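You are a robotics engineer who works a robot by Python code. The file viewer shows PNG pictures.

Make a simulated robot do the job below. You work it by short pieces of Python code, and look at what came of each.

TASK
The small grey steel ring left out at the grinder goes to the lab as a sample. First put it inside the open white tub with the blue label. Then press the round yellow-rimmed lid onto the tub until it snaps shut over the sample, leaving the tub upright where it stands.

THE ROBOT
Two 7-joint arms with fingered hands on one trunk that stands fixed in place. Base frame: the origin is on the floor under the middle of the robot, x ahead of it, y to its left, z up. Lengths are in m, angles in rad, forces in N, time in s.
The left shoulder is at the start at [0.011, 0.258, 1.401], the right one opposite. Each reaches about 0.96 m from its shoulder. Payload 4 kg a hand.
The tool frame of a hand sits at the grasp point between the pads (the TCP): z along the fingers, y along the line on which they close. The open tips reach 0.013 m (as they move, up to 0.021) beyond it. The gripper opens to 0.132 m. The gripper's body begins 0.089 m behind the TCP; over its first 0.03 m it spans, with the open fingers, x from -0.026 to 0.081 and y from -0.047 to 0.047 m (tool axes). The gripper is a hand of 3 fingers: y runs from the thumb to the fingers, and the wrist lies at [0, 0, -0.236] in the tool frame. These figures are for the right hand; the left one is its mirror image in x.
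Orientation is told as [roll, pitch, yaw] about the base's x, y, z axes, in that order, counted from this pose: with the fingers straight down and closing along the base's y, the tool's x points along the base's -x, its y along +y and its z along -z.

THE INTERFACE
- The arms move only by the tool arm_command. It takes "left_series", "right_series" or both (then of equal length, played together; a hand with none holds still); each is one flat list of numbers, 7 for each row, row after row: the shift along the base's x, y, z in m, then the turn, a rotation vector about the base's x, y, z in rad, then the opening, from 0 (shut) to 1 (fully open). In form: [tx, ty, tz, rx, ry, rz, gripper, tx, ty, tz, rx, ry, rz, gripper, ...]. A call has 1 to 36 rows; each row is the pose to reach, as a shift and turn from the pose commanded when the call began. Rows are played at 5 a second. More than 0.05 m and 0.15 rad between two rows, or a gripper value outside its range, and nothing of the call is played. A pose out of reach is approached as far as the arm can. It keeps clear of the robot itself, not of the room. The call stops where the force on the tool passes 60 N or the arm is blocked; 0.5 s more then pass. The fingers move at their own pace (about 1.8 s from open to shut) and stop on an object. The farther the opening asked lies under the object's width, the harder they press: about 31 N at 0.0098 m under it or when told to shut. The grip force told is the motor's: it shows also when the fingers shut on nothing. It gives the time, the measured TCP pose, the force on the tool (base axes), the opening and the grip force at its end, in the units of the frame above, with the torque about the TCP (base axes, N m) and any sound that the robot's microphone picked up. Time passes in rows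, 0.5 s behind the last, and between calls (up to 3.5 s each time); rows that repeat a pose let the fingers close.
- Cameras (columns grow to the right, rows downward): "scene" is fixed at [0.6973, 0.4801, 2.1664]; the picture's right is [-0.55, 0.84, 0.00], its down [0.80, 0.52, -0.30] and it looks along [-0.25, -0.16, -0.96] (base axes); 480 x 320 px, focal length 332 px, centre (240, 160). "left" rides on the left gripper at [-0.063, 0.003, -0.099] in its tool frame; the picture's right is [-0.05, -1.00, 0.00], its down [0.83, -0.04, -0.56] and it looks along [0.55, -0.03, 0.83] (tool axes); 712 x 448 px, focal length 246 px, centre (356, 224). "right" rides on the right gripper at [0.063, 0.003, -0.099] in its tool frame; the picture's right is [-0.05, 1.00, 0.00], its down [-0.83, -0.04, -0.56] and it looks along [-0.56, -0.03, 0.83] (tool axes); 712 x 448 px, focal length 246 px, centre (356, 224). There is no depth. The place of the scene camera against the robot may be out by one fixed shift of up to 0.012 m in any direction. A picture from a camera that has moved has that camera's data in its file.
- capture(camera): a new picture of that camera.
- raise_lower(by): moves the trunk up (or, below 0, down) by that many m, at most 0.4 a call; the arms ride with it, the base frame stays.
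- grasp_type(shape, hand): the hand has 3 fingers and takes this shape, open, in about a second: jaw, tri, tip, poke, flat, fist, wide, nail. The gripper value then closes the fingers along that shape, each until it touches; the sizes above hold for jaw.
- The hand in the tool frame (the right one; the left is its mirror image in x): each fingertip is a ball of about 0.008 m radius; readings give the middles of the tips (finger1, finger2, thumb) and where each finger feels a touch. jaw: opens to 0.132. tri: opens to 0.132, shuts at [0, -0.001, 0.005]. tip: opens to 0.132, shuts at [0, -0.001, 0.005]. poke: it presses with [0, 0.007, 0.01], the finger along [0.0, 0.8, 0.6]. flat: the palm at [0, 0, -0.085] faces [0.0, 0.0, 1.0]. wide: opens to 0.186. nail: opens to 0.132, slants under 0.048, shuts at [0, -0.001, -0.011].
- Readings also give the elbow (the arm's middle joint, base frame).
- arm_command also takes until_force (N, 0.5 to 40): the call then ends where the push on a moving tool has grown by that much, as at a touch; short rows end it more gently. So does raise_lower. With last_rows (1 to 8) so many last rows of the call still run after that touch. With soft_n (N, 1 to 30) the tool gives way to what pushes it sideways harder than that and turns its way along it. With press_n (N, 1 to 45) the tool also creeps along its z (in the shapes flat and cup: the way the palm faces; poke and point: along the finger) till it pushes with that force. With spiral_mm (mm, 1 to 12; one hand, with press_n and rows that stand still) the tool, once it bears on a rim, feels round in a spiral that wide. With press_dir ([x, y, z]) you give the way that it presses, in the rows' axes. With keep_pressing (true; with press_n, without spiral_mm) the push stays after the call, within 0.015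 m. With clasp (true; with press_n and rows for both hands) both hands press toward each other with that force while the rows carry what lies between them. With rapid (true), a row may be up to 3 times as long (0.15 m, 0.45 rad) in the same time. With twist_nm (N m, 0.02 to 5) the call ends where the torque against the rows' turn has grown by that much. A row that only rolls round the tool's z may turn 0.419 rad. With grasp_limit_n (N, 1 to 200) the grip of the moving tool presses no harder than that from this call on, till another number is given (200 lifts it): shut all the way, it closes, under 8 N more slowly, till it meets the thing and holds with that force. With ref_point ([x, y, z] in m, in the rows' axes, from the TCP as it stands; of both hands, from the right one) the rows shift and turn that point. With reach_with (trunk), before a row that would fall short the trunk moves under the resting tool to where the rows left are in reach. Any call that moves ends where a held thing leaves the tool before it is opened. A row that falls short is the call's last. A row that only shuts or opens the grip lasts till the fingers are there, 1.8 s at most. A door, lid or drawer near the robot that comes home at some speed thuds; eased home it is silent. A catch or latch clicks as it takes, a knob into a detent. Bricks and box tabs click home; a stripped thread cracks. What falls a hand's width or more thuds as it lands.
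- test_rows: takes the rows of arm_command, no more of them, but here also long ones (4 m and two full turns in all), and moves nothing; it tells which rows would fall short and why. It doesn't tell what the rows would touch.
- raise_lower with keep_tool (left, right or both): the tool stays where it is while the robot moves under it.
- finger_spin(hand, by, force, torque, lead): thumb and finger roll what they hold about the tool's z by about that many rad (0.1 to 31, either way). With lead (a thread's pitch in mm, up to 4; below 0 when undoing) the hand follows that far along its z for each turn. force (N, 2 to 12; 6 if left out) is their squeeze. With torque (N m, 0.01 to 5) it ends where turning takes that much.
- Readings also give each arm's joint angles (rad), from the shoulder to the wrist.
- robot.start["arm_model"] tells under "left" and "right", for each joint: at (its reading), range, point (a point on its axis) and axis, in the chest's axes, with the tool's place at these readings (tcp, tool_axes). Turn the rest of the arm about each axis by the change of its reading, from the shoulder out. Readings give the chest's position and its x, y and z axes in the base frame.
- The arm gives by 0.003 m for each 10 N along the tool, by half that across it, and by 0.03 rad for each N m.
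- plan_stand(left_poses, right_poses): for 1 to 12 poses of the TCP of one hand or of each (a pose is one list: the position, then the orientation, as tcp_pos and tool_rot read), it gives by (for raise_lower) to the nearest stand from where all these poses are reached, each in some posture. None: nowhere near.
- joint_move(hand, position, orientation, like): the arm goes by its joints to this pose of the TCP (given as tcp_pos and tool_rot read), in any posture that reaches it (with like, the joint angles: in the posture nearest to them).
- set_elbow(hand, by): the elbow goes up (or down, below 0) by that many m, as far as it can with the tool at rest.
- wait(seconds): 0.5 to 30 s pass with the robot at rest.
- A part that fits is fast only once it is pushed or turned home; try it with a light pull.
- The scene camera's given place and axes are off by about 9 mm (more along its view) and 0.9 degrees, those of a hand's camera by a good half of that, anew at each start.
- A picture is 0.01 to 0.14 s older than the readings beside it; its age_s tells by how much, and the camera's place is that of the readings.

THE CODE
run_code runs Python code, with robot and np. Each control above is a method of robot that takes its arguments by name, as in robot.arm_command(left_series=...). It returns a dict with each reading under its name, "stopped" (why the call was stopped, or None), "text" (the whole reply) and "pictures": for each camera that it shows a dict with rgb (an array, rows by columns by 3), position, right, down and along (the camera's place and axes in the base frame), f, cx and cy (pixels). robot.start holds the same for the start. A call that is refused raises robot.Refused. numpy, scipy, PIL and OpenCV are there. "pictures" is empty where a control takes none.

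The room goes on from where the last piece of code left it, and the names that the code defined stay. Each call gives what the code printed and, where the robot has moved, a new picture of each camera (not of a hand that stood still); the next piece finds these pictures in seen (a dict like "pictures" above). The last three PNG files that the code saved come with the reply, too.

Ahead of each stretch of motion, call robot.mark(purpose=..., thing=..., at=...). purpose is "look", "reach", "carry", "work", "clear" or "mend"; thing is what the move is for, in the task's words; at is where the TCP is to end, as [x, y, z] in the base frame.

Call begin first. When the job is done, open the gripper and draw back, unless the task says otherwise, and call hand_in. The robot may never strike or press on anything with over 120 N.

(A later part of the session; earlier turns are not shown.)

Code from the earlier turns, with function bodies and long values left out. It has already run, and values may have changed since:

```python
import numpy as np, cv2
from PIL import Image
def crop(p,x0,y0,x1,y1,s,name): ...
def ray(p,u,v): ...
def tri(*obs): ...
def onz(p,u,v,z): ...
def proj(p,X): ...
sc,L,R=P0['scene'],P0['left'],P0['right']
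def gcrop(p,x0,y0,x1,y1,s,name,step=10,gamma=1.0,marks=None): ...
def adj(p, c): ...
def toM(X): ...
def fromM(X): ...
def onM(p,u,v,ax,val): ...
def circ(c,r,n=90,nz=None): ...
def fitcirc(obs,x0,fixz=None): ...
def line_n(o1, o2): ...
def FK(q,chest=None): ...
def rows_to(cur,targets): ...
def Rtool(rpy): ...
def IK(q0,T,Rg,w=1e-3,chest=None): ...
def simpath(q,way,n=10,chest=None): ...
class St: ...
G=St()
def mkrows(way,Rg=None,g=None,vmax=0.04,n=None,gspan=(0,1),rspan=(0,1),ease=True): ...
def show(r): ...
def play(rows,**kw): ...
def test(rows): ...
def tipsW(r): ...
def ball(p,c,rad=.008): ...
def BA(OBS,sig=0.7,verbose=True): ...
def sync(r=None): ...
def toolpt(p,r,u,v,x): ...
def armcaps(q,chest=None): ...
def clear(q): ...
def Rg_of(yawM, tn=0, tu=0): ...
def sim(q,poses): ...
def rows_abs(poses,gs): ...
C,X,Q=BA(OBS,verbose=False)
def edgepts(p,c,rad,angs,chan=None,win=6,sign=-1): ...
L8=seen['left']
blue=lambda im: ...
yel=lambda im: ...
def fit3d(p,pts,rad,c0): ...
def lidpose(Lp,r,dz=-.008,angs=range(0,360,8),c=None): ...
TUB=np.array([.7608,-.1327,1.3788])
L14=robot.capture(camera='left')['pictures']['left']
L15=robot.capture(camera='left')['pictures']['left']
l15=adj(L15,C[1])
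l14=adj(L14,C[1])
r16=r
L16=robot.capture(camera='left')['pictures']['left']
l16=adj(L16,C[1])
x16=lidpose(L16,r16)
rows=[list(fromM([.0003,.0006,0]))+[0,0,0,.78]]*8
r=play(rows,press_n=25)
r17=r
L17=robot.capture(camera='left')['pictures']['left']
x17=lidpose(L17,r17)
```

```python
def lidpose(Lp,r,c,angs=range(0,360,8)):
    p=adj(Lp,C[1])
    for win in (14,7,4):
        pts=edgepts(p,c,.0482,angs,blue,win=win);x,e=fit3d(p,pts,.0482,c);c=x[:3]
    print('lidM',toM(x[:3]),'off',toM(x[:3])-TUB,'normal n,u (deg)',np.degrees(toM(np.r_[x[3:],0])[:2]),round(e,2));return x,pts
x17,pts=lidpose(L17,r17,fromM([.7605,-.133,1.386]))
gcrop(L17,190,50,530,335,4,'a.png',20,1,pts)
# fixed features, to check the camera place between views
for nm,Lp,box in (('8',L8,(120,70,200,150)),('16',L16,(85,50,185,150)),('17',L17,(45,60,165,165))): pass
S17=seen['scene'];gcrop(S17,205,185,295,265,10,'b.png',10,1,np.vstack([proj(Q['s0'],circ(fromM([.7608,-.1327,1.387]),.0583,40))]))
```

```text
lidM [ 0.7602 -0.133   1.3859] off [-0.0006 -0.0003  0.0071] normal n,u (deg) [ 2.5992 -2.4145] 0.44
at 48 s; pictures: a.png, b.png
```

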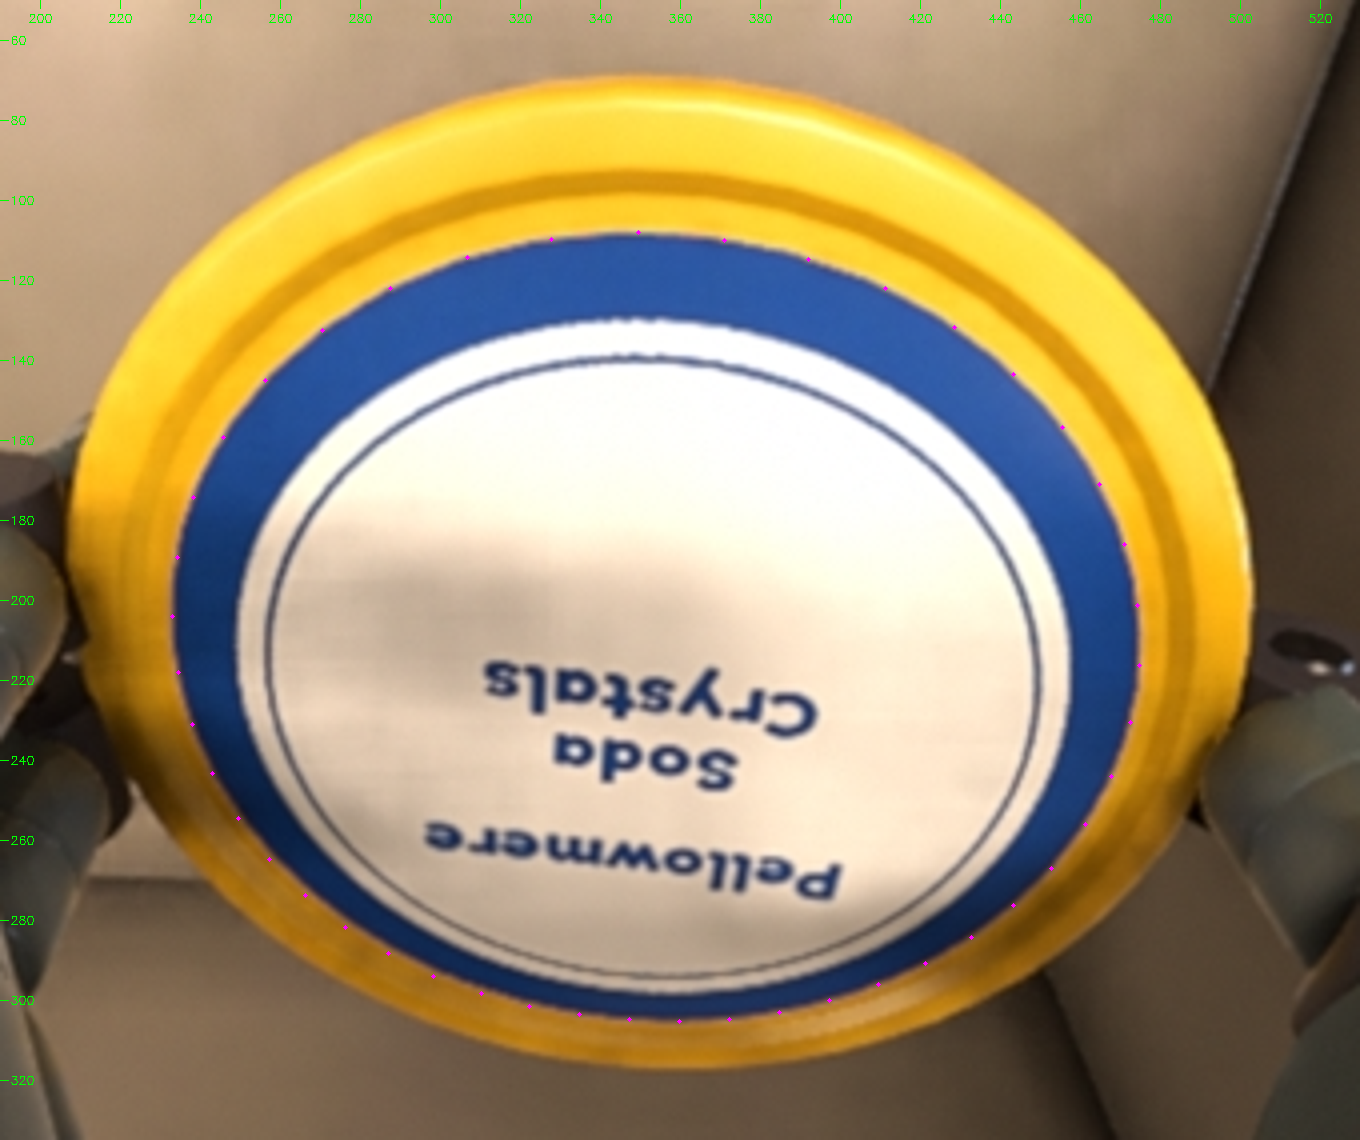

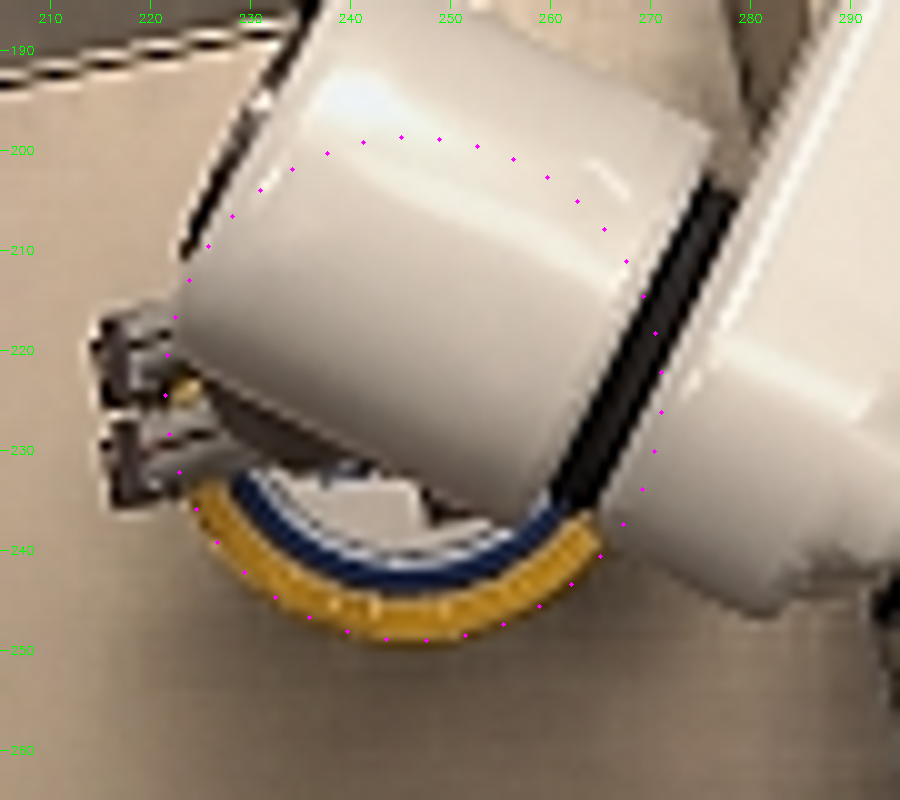

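```python
robot.mark(purpose='clear',thing='round yellow-rimmed lid',at=fromM([.758,-.131,1.416]).tolist())
rows=[[0,0,0,0,0,0,1.0]]+[[0,0,z,0,0,0,1.0] for z in (.005,.017,.031,.042,.046)]
r=play(rows);r18=r
L18=robot.capture(camera='left')['pictures']['left'];l18=adj(L18,C[1])
x18,pts=lidpose(L18,r18,fromM([.7605,-.133,1.386]))
gcrop(L18,230,45,480,280,5,'a.png',20,1)
```

```text
t 52.0 stopped None
tcpM [ 0.7583 -0.1314  1.4056] rot [-0.004, -0.006, -2.351] F [-0.3, 0.2, -0.7] T [0.06, -0.02, -0.04] w 0.1319 gf 0.2
elbowM [0.4888 0.1189 1.5582] q [-0.923, 2.553, 0.719, 0.613, -0.913, 1.763, 2.22] chest [-0.0241, 0.0043, 1.3991]
tips [[-0.0122, 0.0742, 0.0051], [0.0117, 0.0739, 0.0053], [0.0007, -0.0756, 0.0037]]
  + left joints allow a turn about the tool's z of [5.236, -0.698]
lidM [ 0.7614 -0.1325  1.3857] off [0.0006 0.0002 0.0069] normal n,u (deg) [ 2.8013 -2.9818] 0.08
at 52 s; pictures: scene, left, a.png
```

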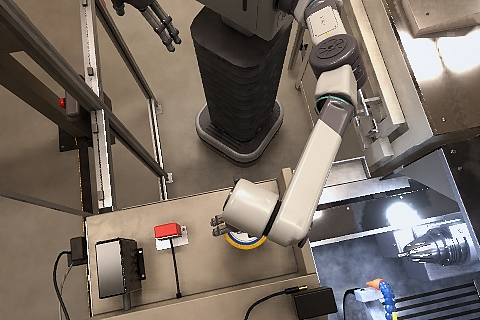

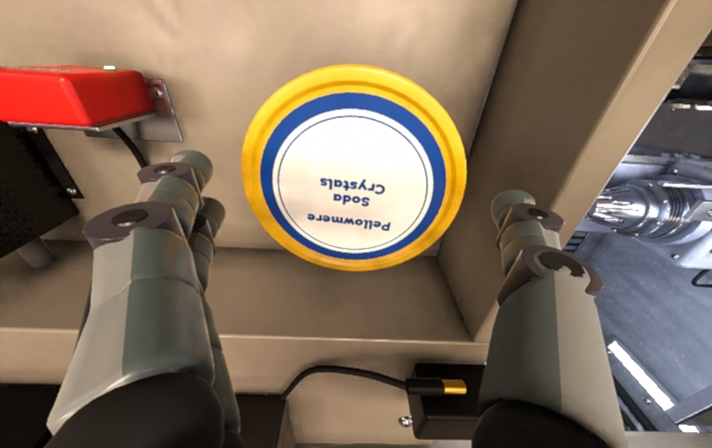

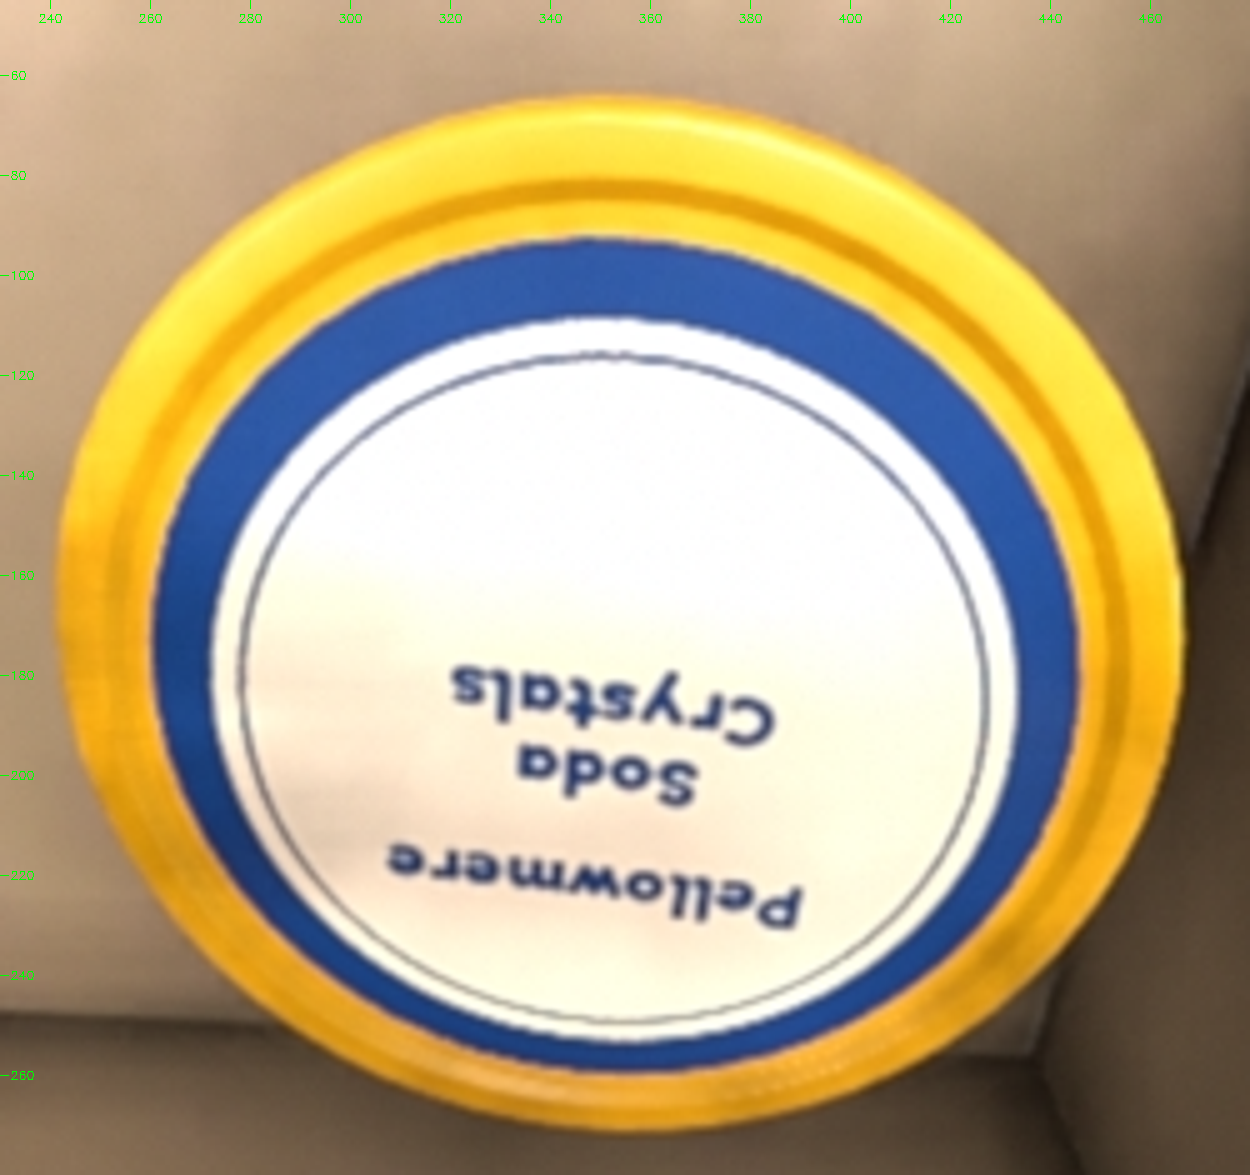

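```python
sync()
Tm=np.array([.7608-.004,-.1327+.004])
d=np.r_[Tm-toM(G.p)[:2],0]
robot.mark(purpose='reach',thing='round yellow-rimmed lid',at=fromM([*Tm,1.40]).tolist())
zs=[.005,.011,.013,.013,.013,.012,.011,.010,.009,.008];gs=[1,.9,.78,.66,.55,.44,.33,.22,.11,0]
rows=[list(fromM(d*min(1,(i+1)/5)+[0,0,z]))+[0,0,0,g] for i,(z,g) in enumerate(zip(zs,gs))]
r=play(rows)
r=play([[0,0,-.003*k,0,0,0,0] for k in range(1,8)],until_force=2.5);r19=r
```

```text
t 57.6 stopped None
tcpM [ 0.7577 -0.1286  1.4135] rot [-0.004, -0.006, -2.351] F [1.1, -0.1, 0.4] T [0.0, 0.02, 0.0] w 0.0 gf 30.9
elbowM [0.4912 0.119  1.5491] q [-0.953, 2.536, 0.853, 0.586, -1.026, 1.81, 2.227] chest [-0.024, 0.0013, 1.3967]
tips [[-0.0115, 0.0005, 0.0027], [0.0122, 0.0007, 0.0026], [0.0004, -0.001, 0.0006]]
  + left joints allow a turn about the tool's z of [5.236, -0.698]
t 59.2 stopped stopped in row 6 (left hand): the force on the tool changed by as much as was asked; the commanded pose now lies on the row's line, as far along as the tool got
tcpM [ 0.7581 -0.1292  1.4029] rot [-0.004, -0.006, -2.351] F [-0.9, 0.2, 0.2] T [0.0, 0.0, -0.01] w 0.0 gf 31.2
elbowM [0.4936 0.1264 1.552 ] q [-0.953, 2.52, 0.848, 0.623, -1.023, 1.785, 2.243] chest [-0.0238, 0.0014, 1.3967]
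tips [[-0.0115, 0.0005, 0.0027], [0.0114, -0.0001, 0.0024], [-0.0004, -0.0003, 0.0013]]
  + left joints allow a turn about the tool's z of [5.236, -0.698]
  + stopped in row 6 (left hand) the force on the tool changed by as much as was asked; the commanded pose now lies on the row's line, as far along as the tool got
at 59 s; pictures: scene, left
```

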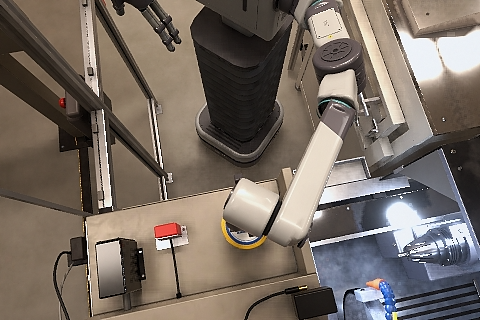

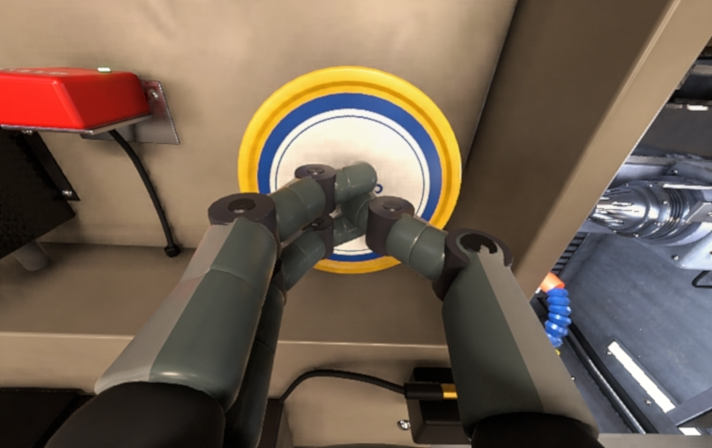

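```python
ANG=list(range(110,255,6))+list(range(-18,20,6))
x19,pts=lidpose(seen['left'],r19,x18[:3],ANG)
robot.mark(purpose='work',thing='round yellow-rimmed lid',at=fromM([.756,-.127,1.396]).tolist())
rows=[list(fromM([-s*.707,s*.707,0]))+[0,0,0,0] for s in (0,0,0,.001,.002,.003,.003)]
r=play(rows,press_n=4);r20=r
L20=robot.capture(camera='left')['pictures']['left']
x20,pts=lidpose(L20,r20,x18[:3],ANG)
gcrop(L20,210,40,490,300,4,'a.png',20,1,pts)
```

```text
lidM [ 0.7603 -0.1331  1.3831] off [-0.0005 -0.0004  0.0043] normal n,u (deg) [-0.0543  0.5584] 0.28
t 61.3 stopped None
tcpM [ 0.7551 -0.1279  1.3982] rot [-0.003, -0.004, -2.351] F [0.7, -0.9, 2.6] T [-0.01, -0.04, -0.01] w 0.0 gf 31.2
elbowM [0.4947 0.1301 1.5478] q [-0.941, 2.499, 0.845, 0.667, -1.026, 1.768, 2.258] chest [-0.024, 0.0009, 1.3967]
tips [[-0.0115, 0.0005, 0.0027], [0.0114, -0.0001, 0.0024], [-0.0004, -0.0003, 0.0013]]
  + left joints allow a turn about the tool's z of [5.236, -0.698]
lidM [ 0.7607 -0.1333  1.3828] off [-0.0001 -0.0006  0.004 ] normal n,u (deg) [0.025  0.0102] 0.1
at 62 s; pictures: scene, left, a.png
```

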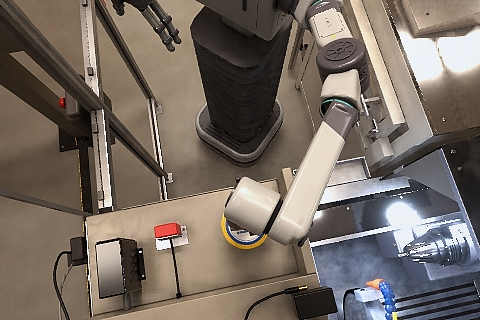

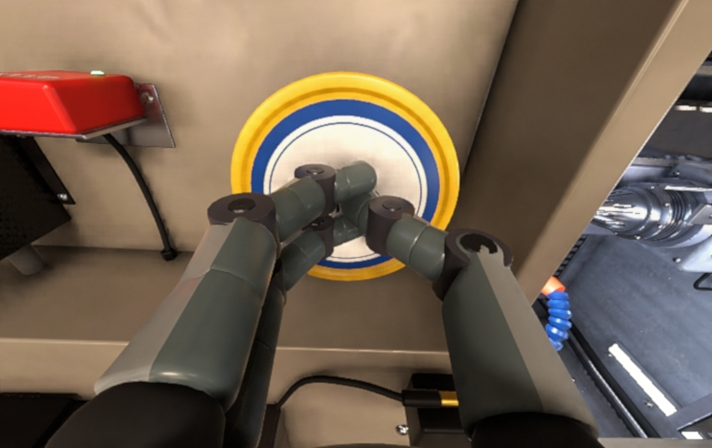

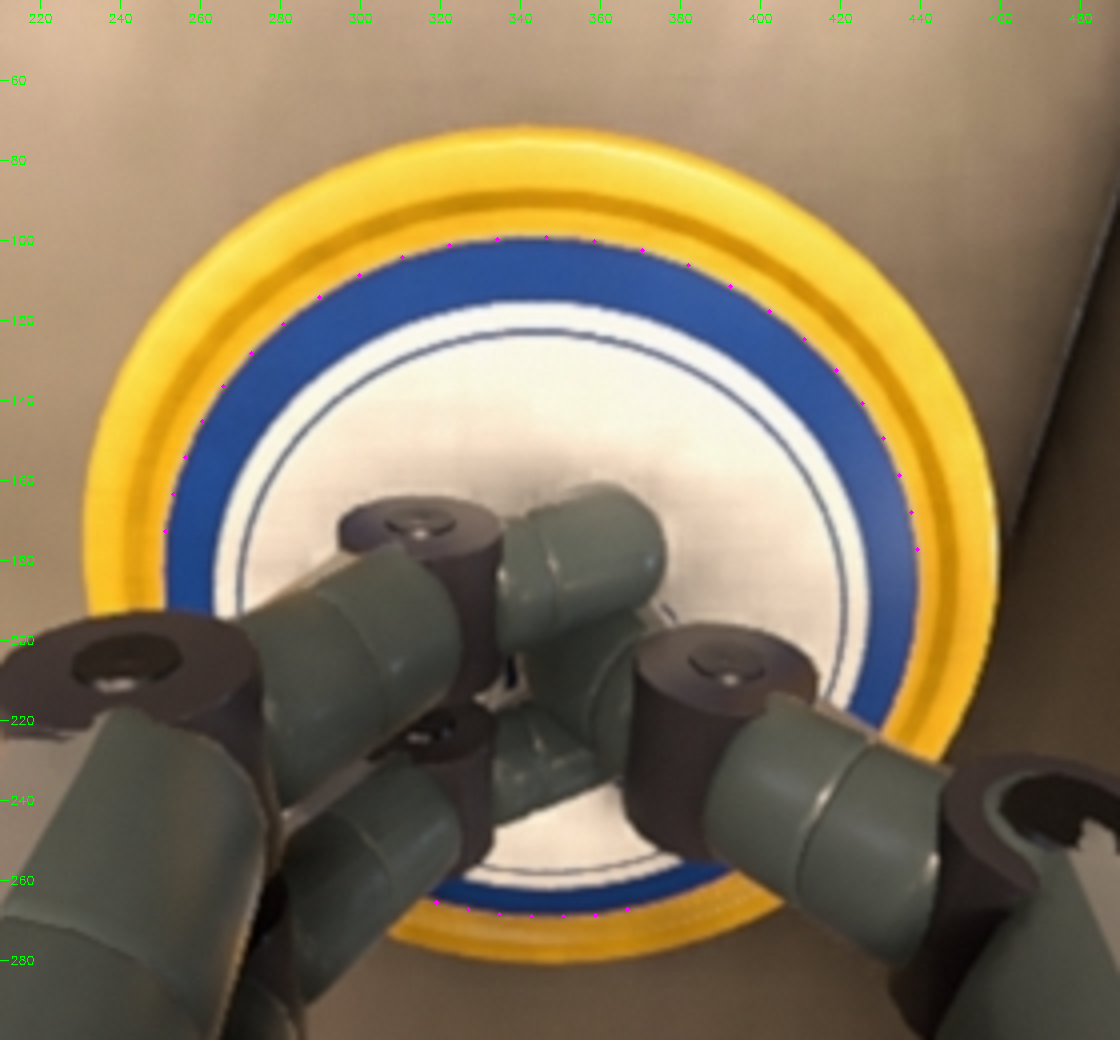

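```python
robot.mark(purpose='work',thing='round yellow-rimmed lid',at=fromM([.756,-.128,1.392]).tolist())
r=play([[0,0,0,0,0,0,0]]*8,press_n=35);r21=r
print([l for l in r['text'].split('\n') if not l.startswith(('right','left_'))])
L21=robot.capture(camera='left')['pictures']['left']
x21,pts=lidpose(L21,r21,x20[:3],ANG)
```

```text
t 63.8 stopped None
tcpM [ 0.7538 -0.1282  1.3956] rot [0.011, 0.006, -2.351] F [4.2, 4.5, 36.8] T [0.04, 0.0, -0.02] w 0.0 gf 31.1
elbowM [0.4944 0.1339 1.5469] q [-0.942, 2.492, 0.84, 0.679, -1.019, 1.745, 2.264] chest [-0.0273, -0.0007, 1.3981]
tips [[-0.0119, -0.0026, 0.0008], [0.0118, -0.0022, 0.0022], [0.0003, 0.001, 0.0004]]
  + left_mean force [4.4, 3.05, 26.65]
  + right_mean force [0.0, -0.31, 0.16]
  + left joints allow a turn about the tool's z of [5.236, -0.698]
  + heard snap
['t: 63.8', "left joints allow a turn about the tool's z of: [5.236, -0.698]", 'trunk travel left (down, up): [-0.423, 0.039]', 'chest position: [-0.0273, -0.0007, 1.3981]', 'chest axes: [[1.0, 0.0, -0.0053], [0.0, 1.0, 0.0], [0.0053, 0.0, 1.0]]', 'heard: snap']
lidM [ 0.7611 -0.1331  1.3829] off [ 0.0003 -0.0004  0.0041] normal n,u (deg) [-0.1198 -0.0739] 0.08
at 64 s; pictures: scene
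```

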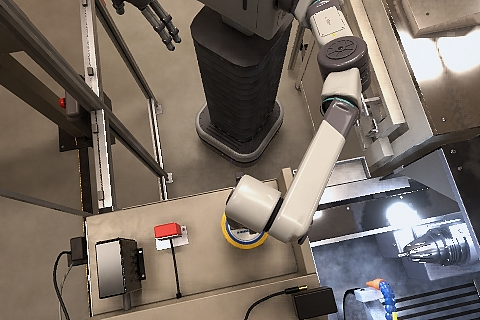

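```python
sync()
T=fromM([.60,-.04,1.485])
rows=mkrows([fromM([.748,-.125,1.44]),fromM([.70,-.10,1.475]),T],g=1.0,gspan=(.2,.95),n=11)
test(rows)
robot.mark(purpose='clear',thing='round yellow-rimmed lid',at=T.tolist())
r=play(rows);r22=r
print([l for l in r['text'].split('\n') if 'heard' in l])
Lf=robot.capture(camera='left')['pictures']['left'];Sf=robot.capture(camera='scene')['pictures']['scene']
xf,pts=lidpose(Lf,r22,x21[:3])
gcrop(Lf,240,150,480,380,5,'a.png',20,1)
Image.fromarray(np.hstack([np.array(Image.fromarray(p['rgb']).crop((60,130,400,320)).resize((850,475),Image.BICUBIC)) for p in (sc,Sf)])).save('b.png')
```

```text
every row is in reach
left fingertips at the last pose, as now bent (base frame): [[0.442, 0.391, 1.465], [0.459, 0.408, 1.464], [0.453, 0.397, 1.466]]
t 66.5 stopped None
tcpM [ 0.6022 -0.0383  1.4661] rot [-0.004, -0.005, -2.352] F [0.3, -0.1, 0.2] T [-0.02, 0.02, 0.01] w 0.0828 gf 0.0
elbowM [0.4383 0.2874 1.6002] q [-0.325, 2.239, 0.586, 1.414, -0.962, 1.808, 2.587] chest [-0.0253, 0.0025, 1.3983]
tips [[-0.0124, 0.0497, 0.0064], [0.0122, 0.05, 0.0056], [0.0, -0.051, 0.0032]]
  + left joints allow a turn about the tool's z of [5.585, -0.524]
[]
lidM [ 0.7618 -0.1327  1.3824] off [0.001  0.     0.0036] normal n,u (deg) [-0.2403  0.1144] 0.12
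at 67 s; pictures: scene, left, a.png, b.png
```

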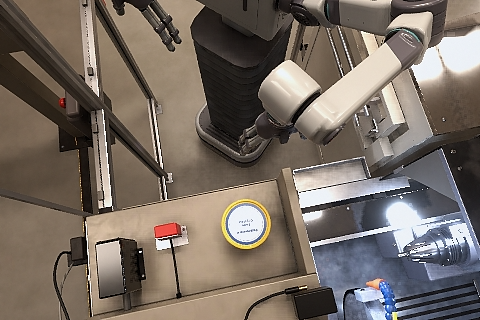

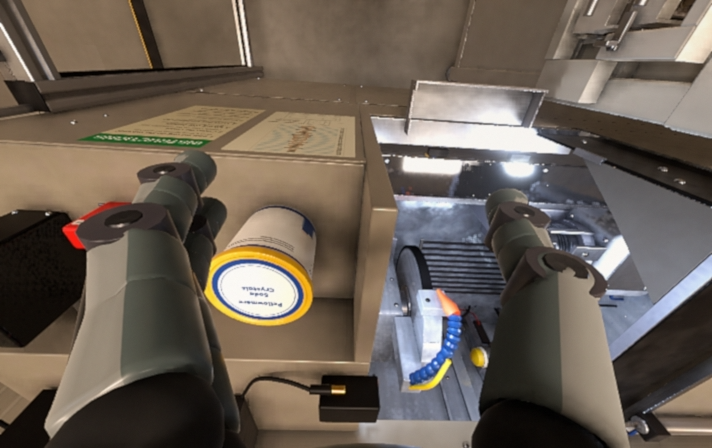

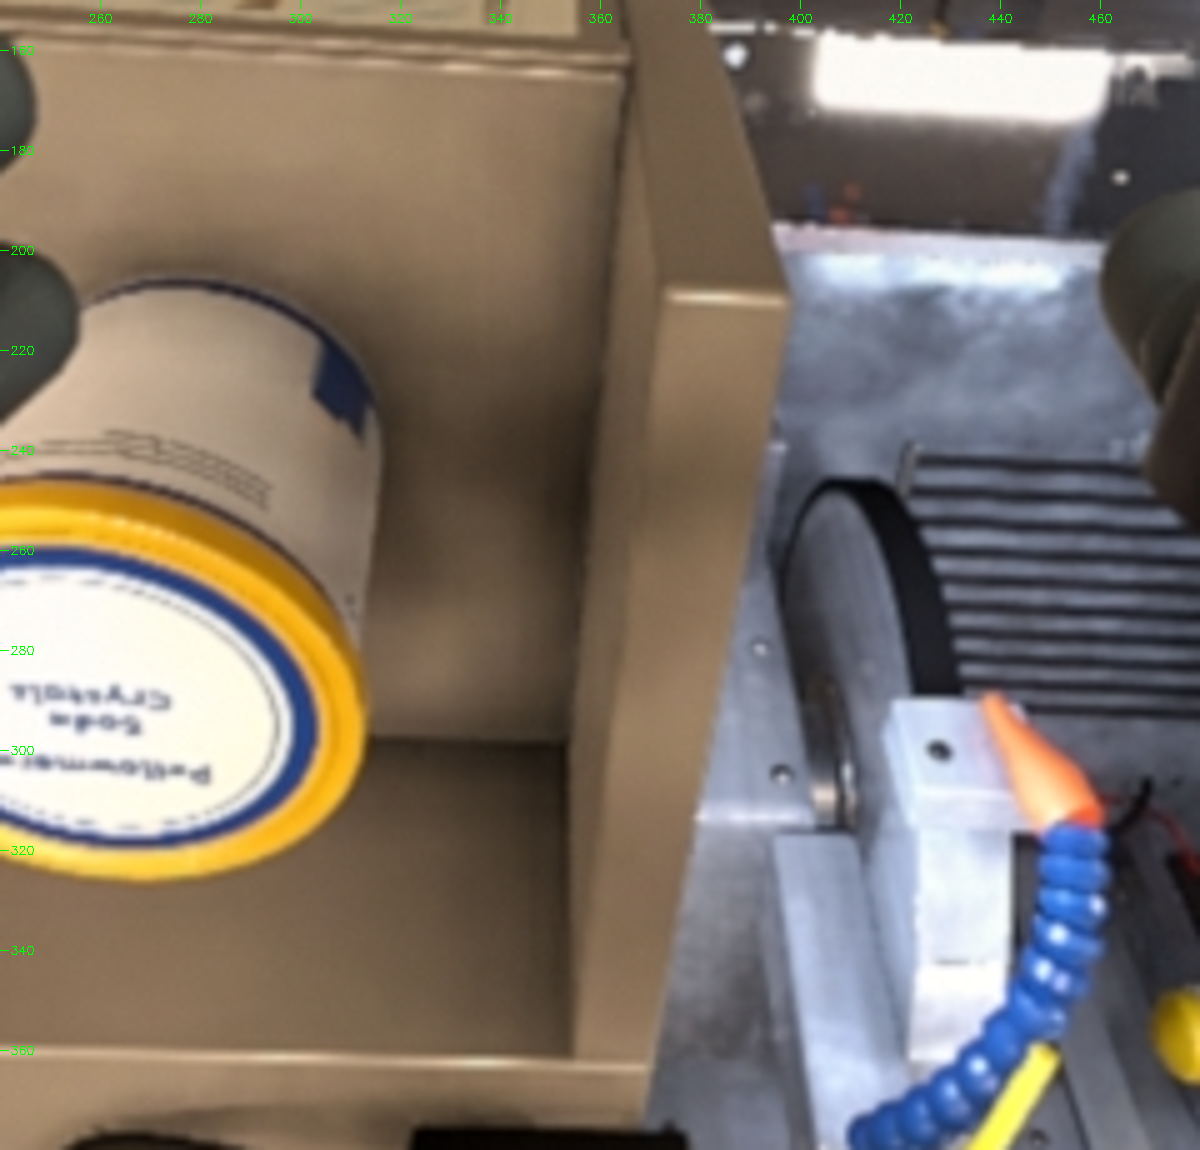

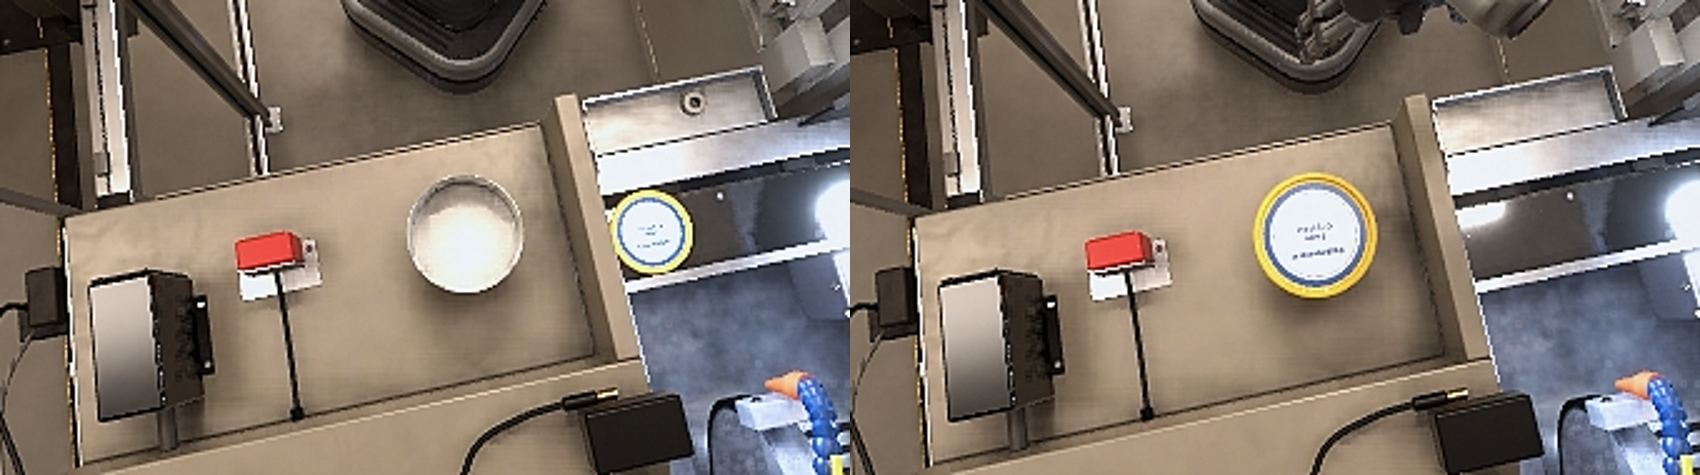

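Request:
hand_in()

```text
Handed in.
```

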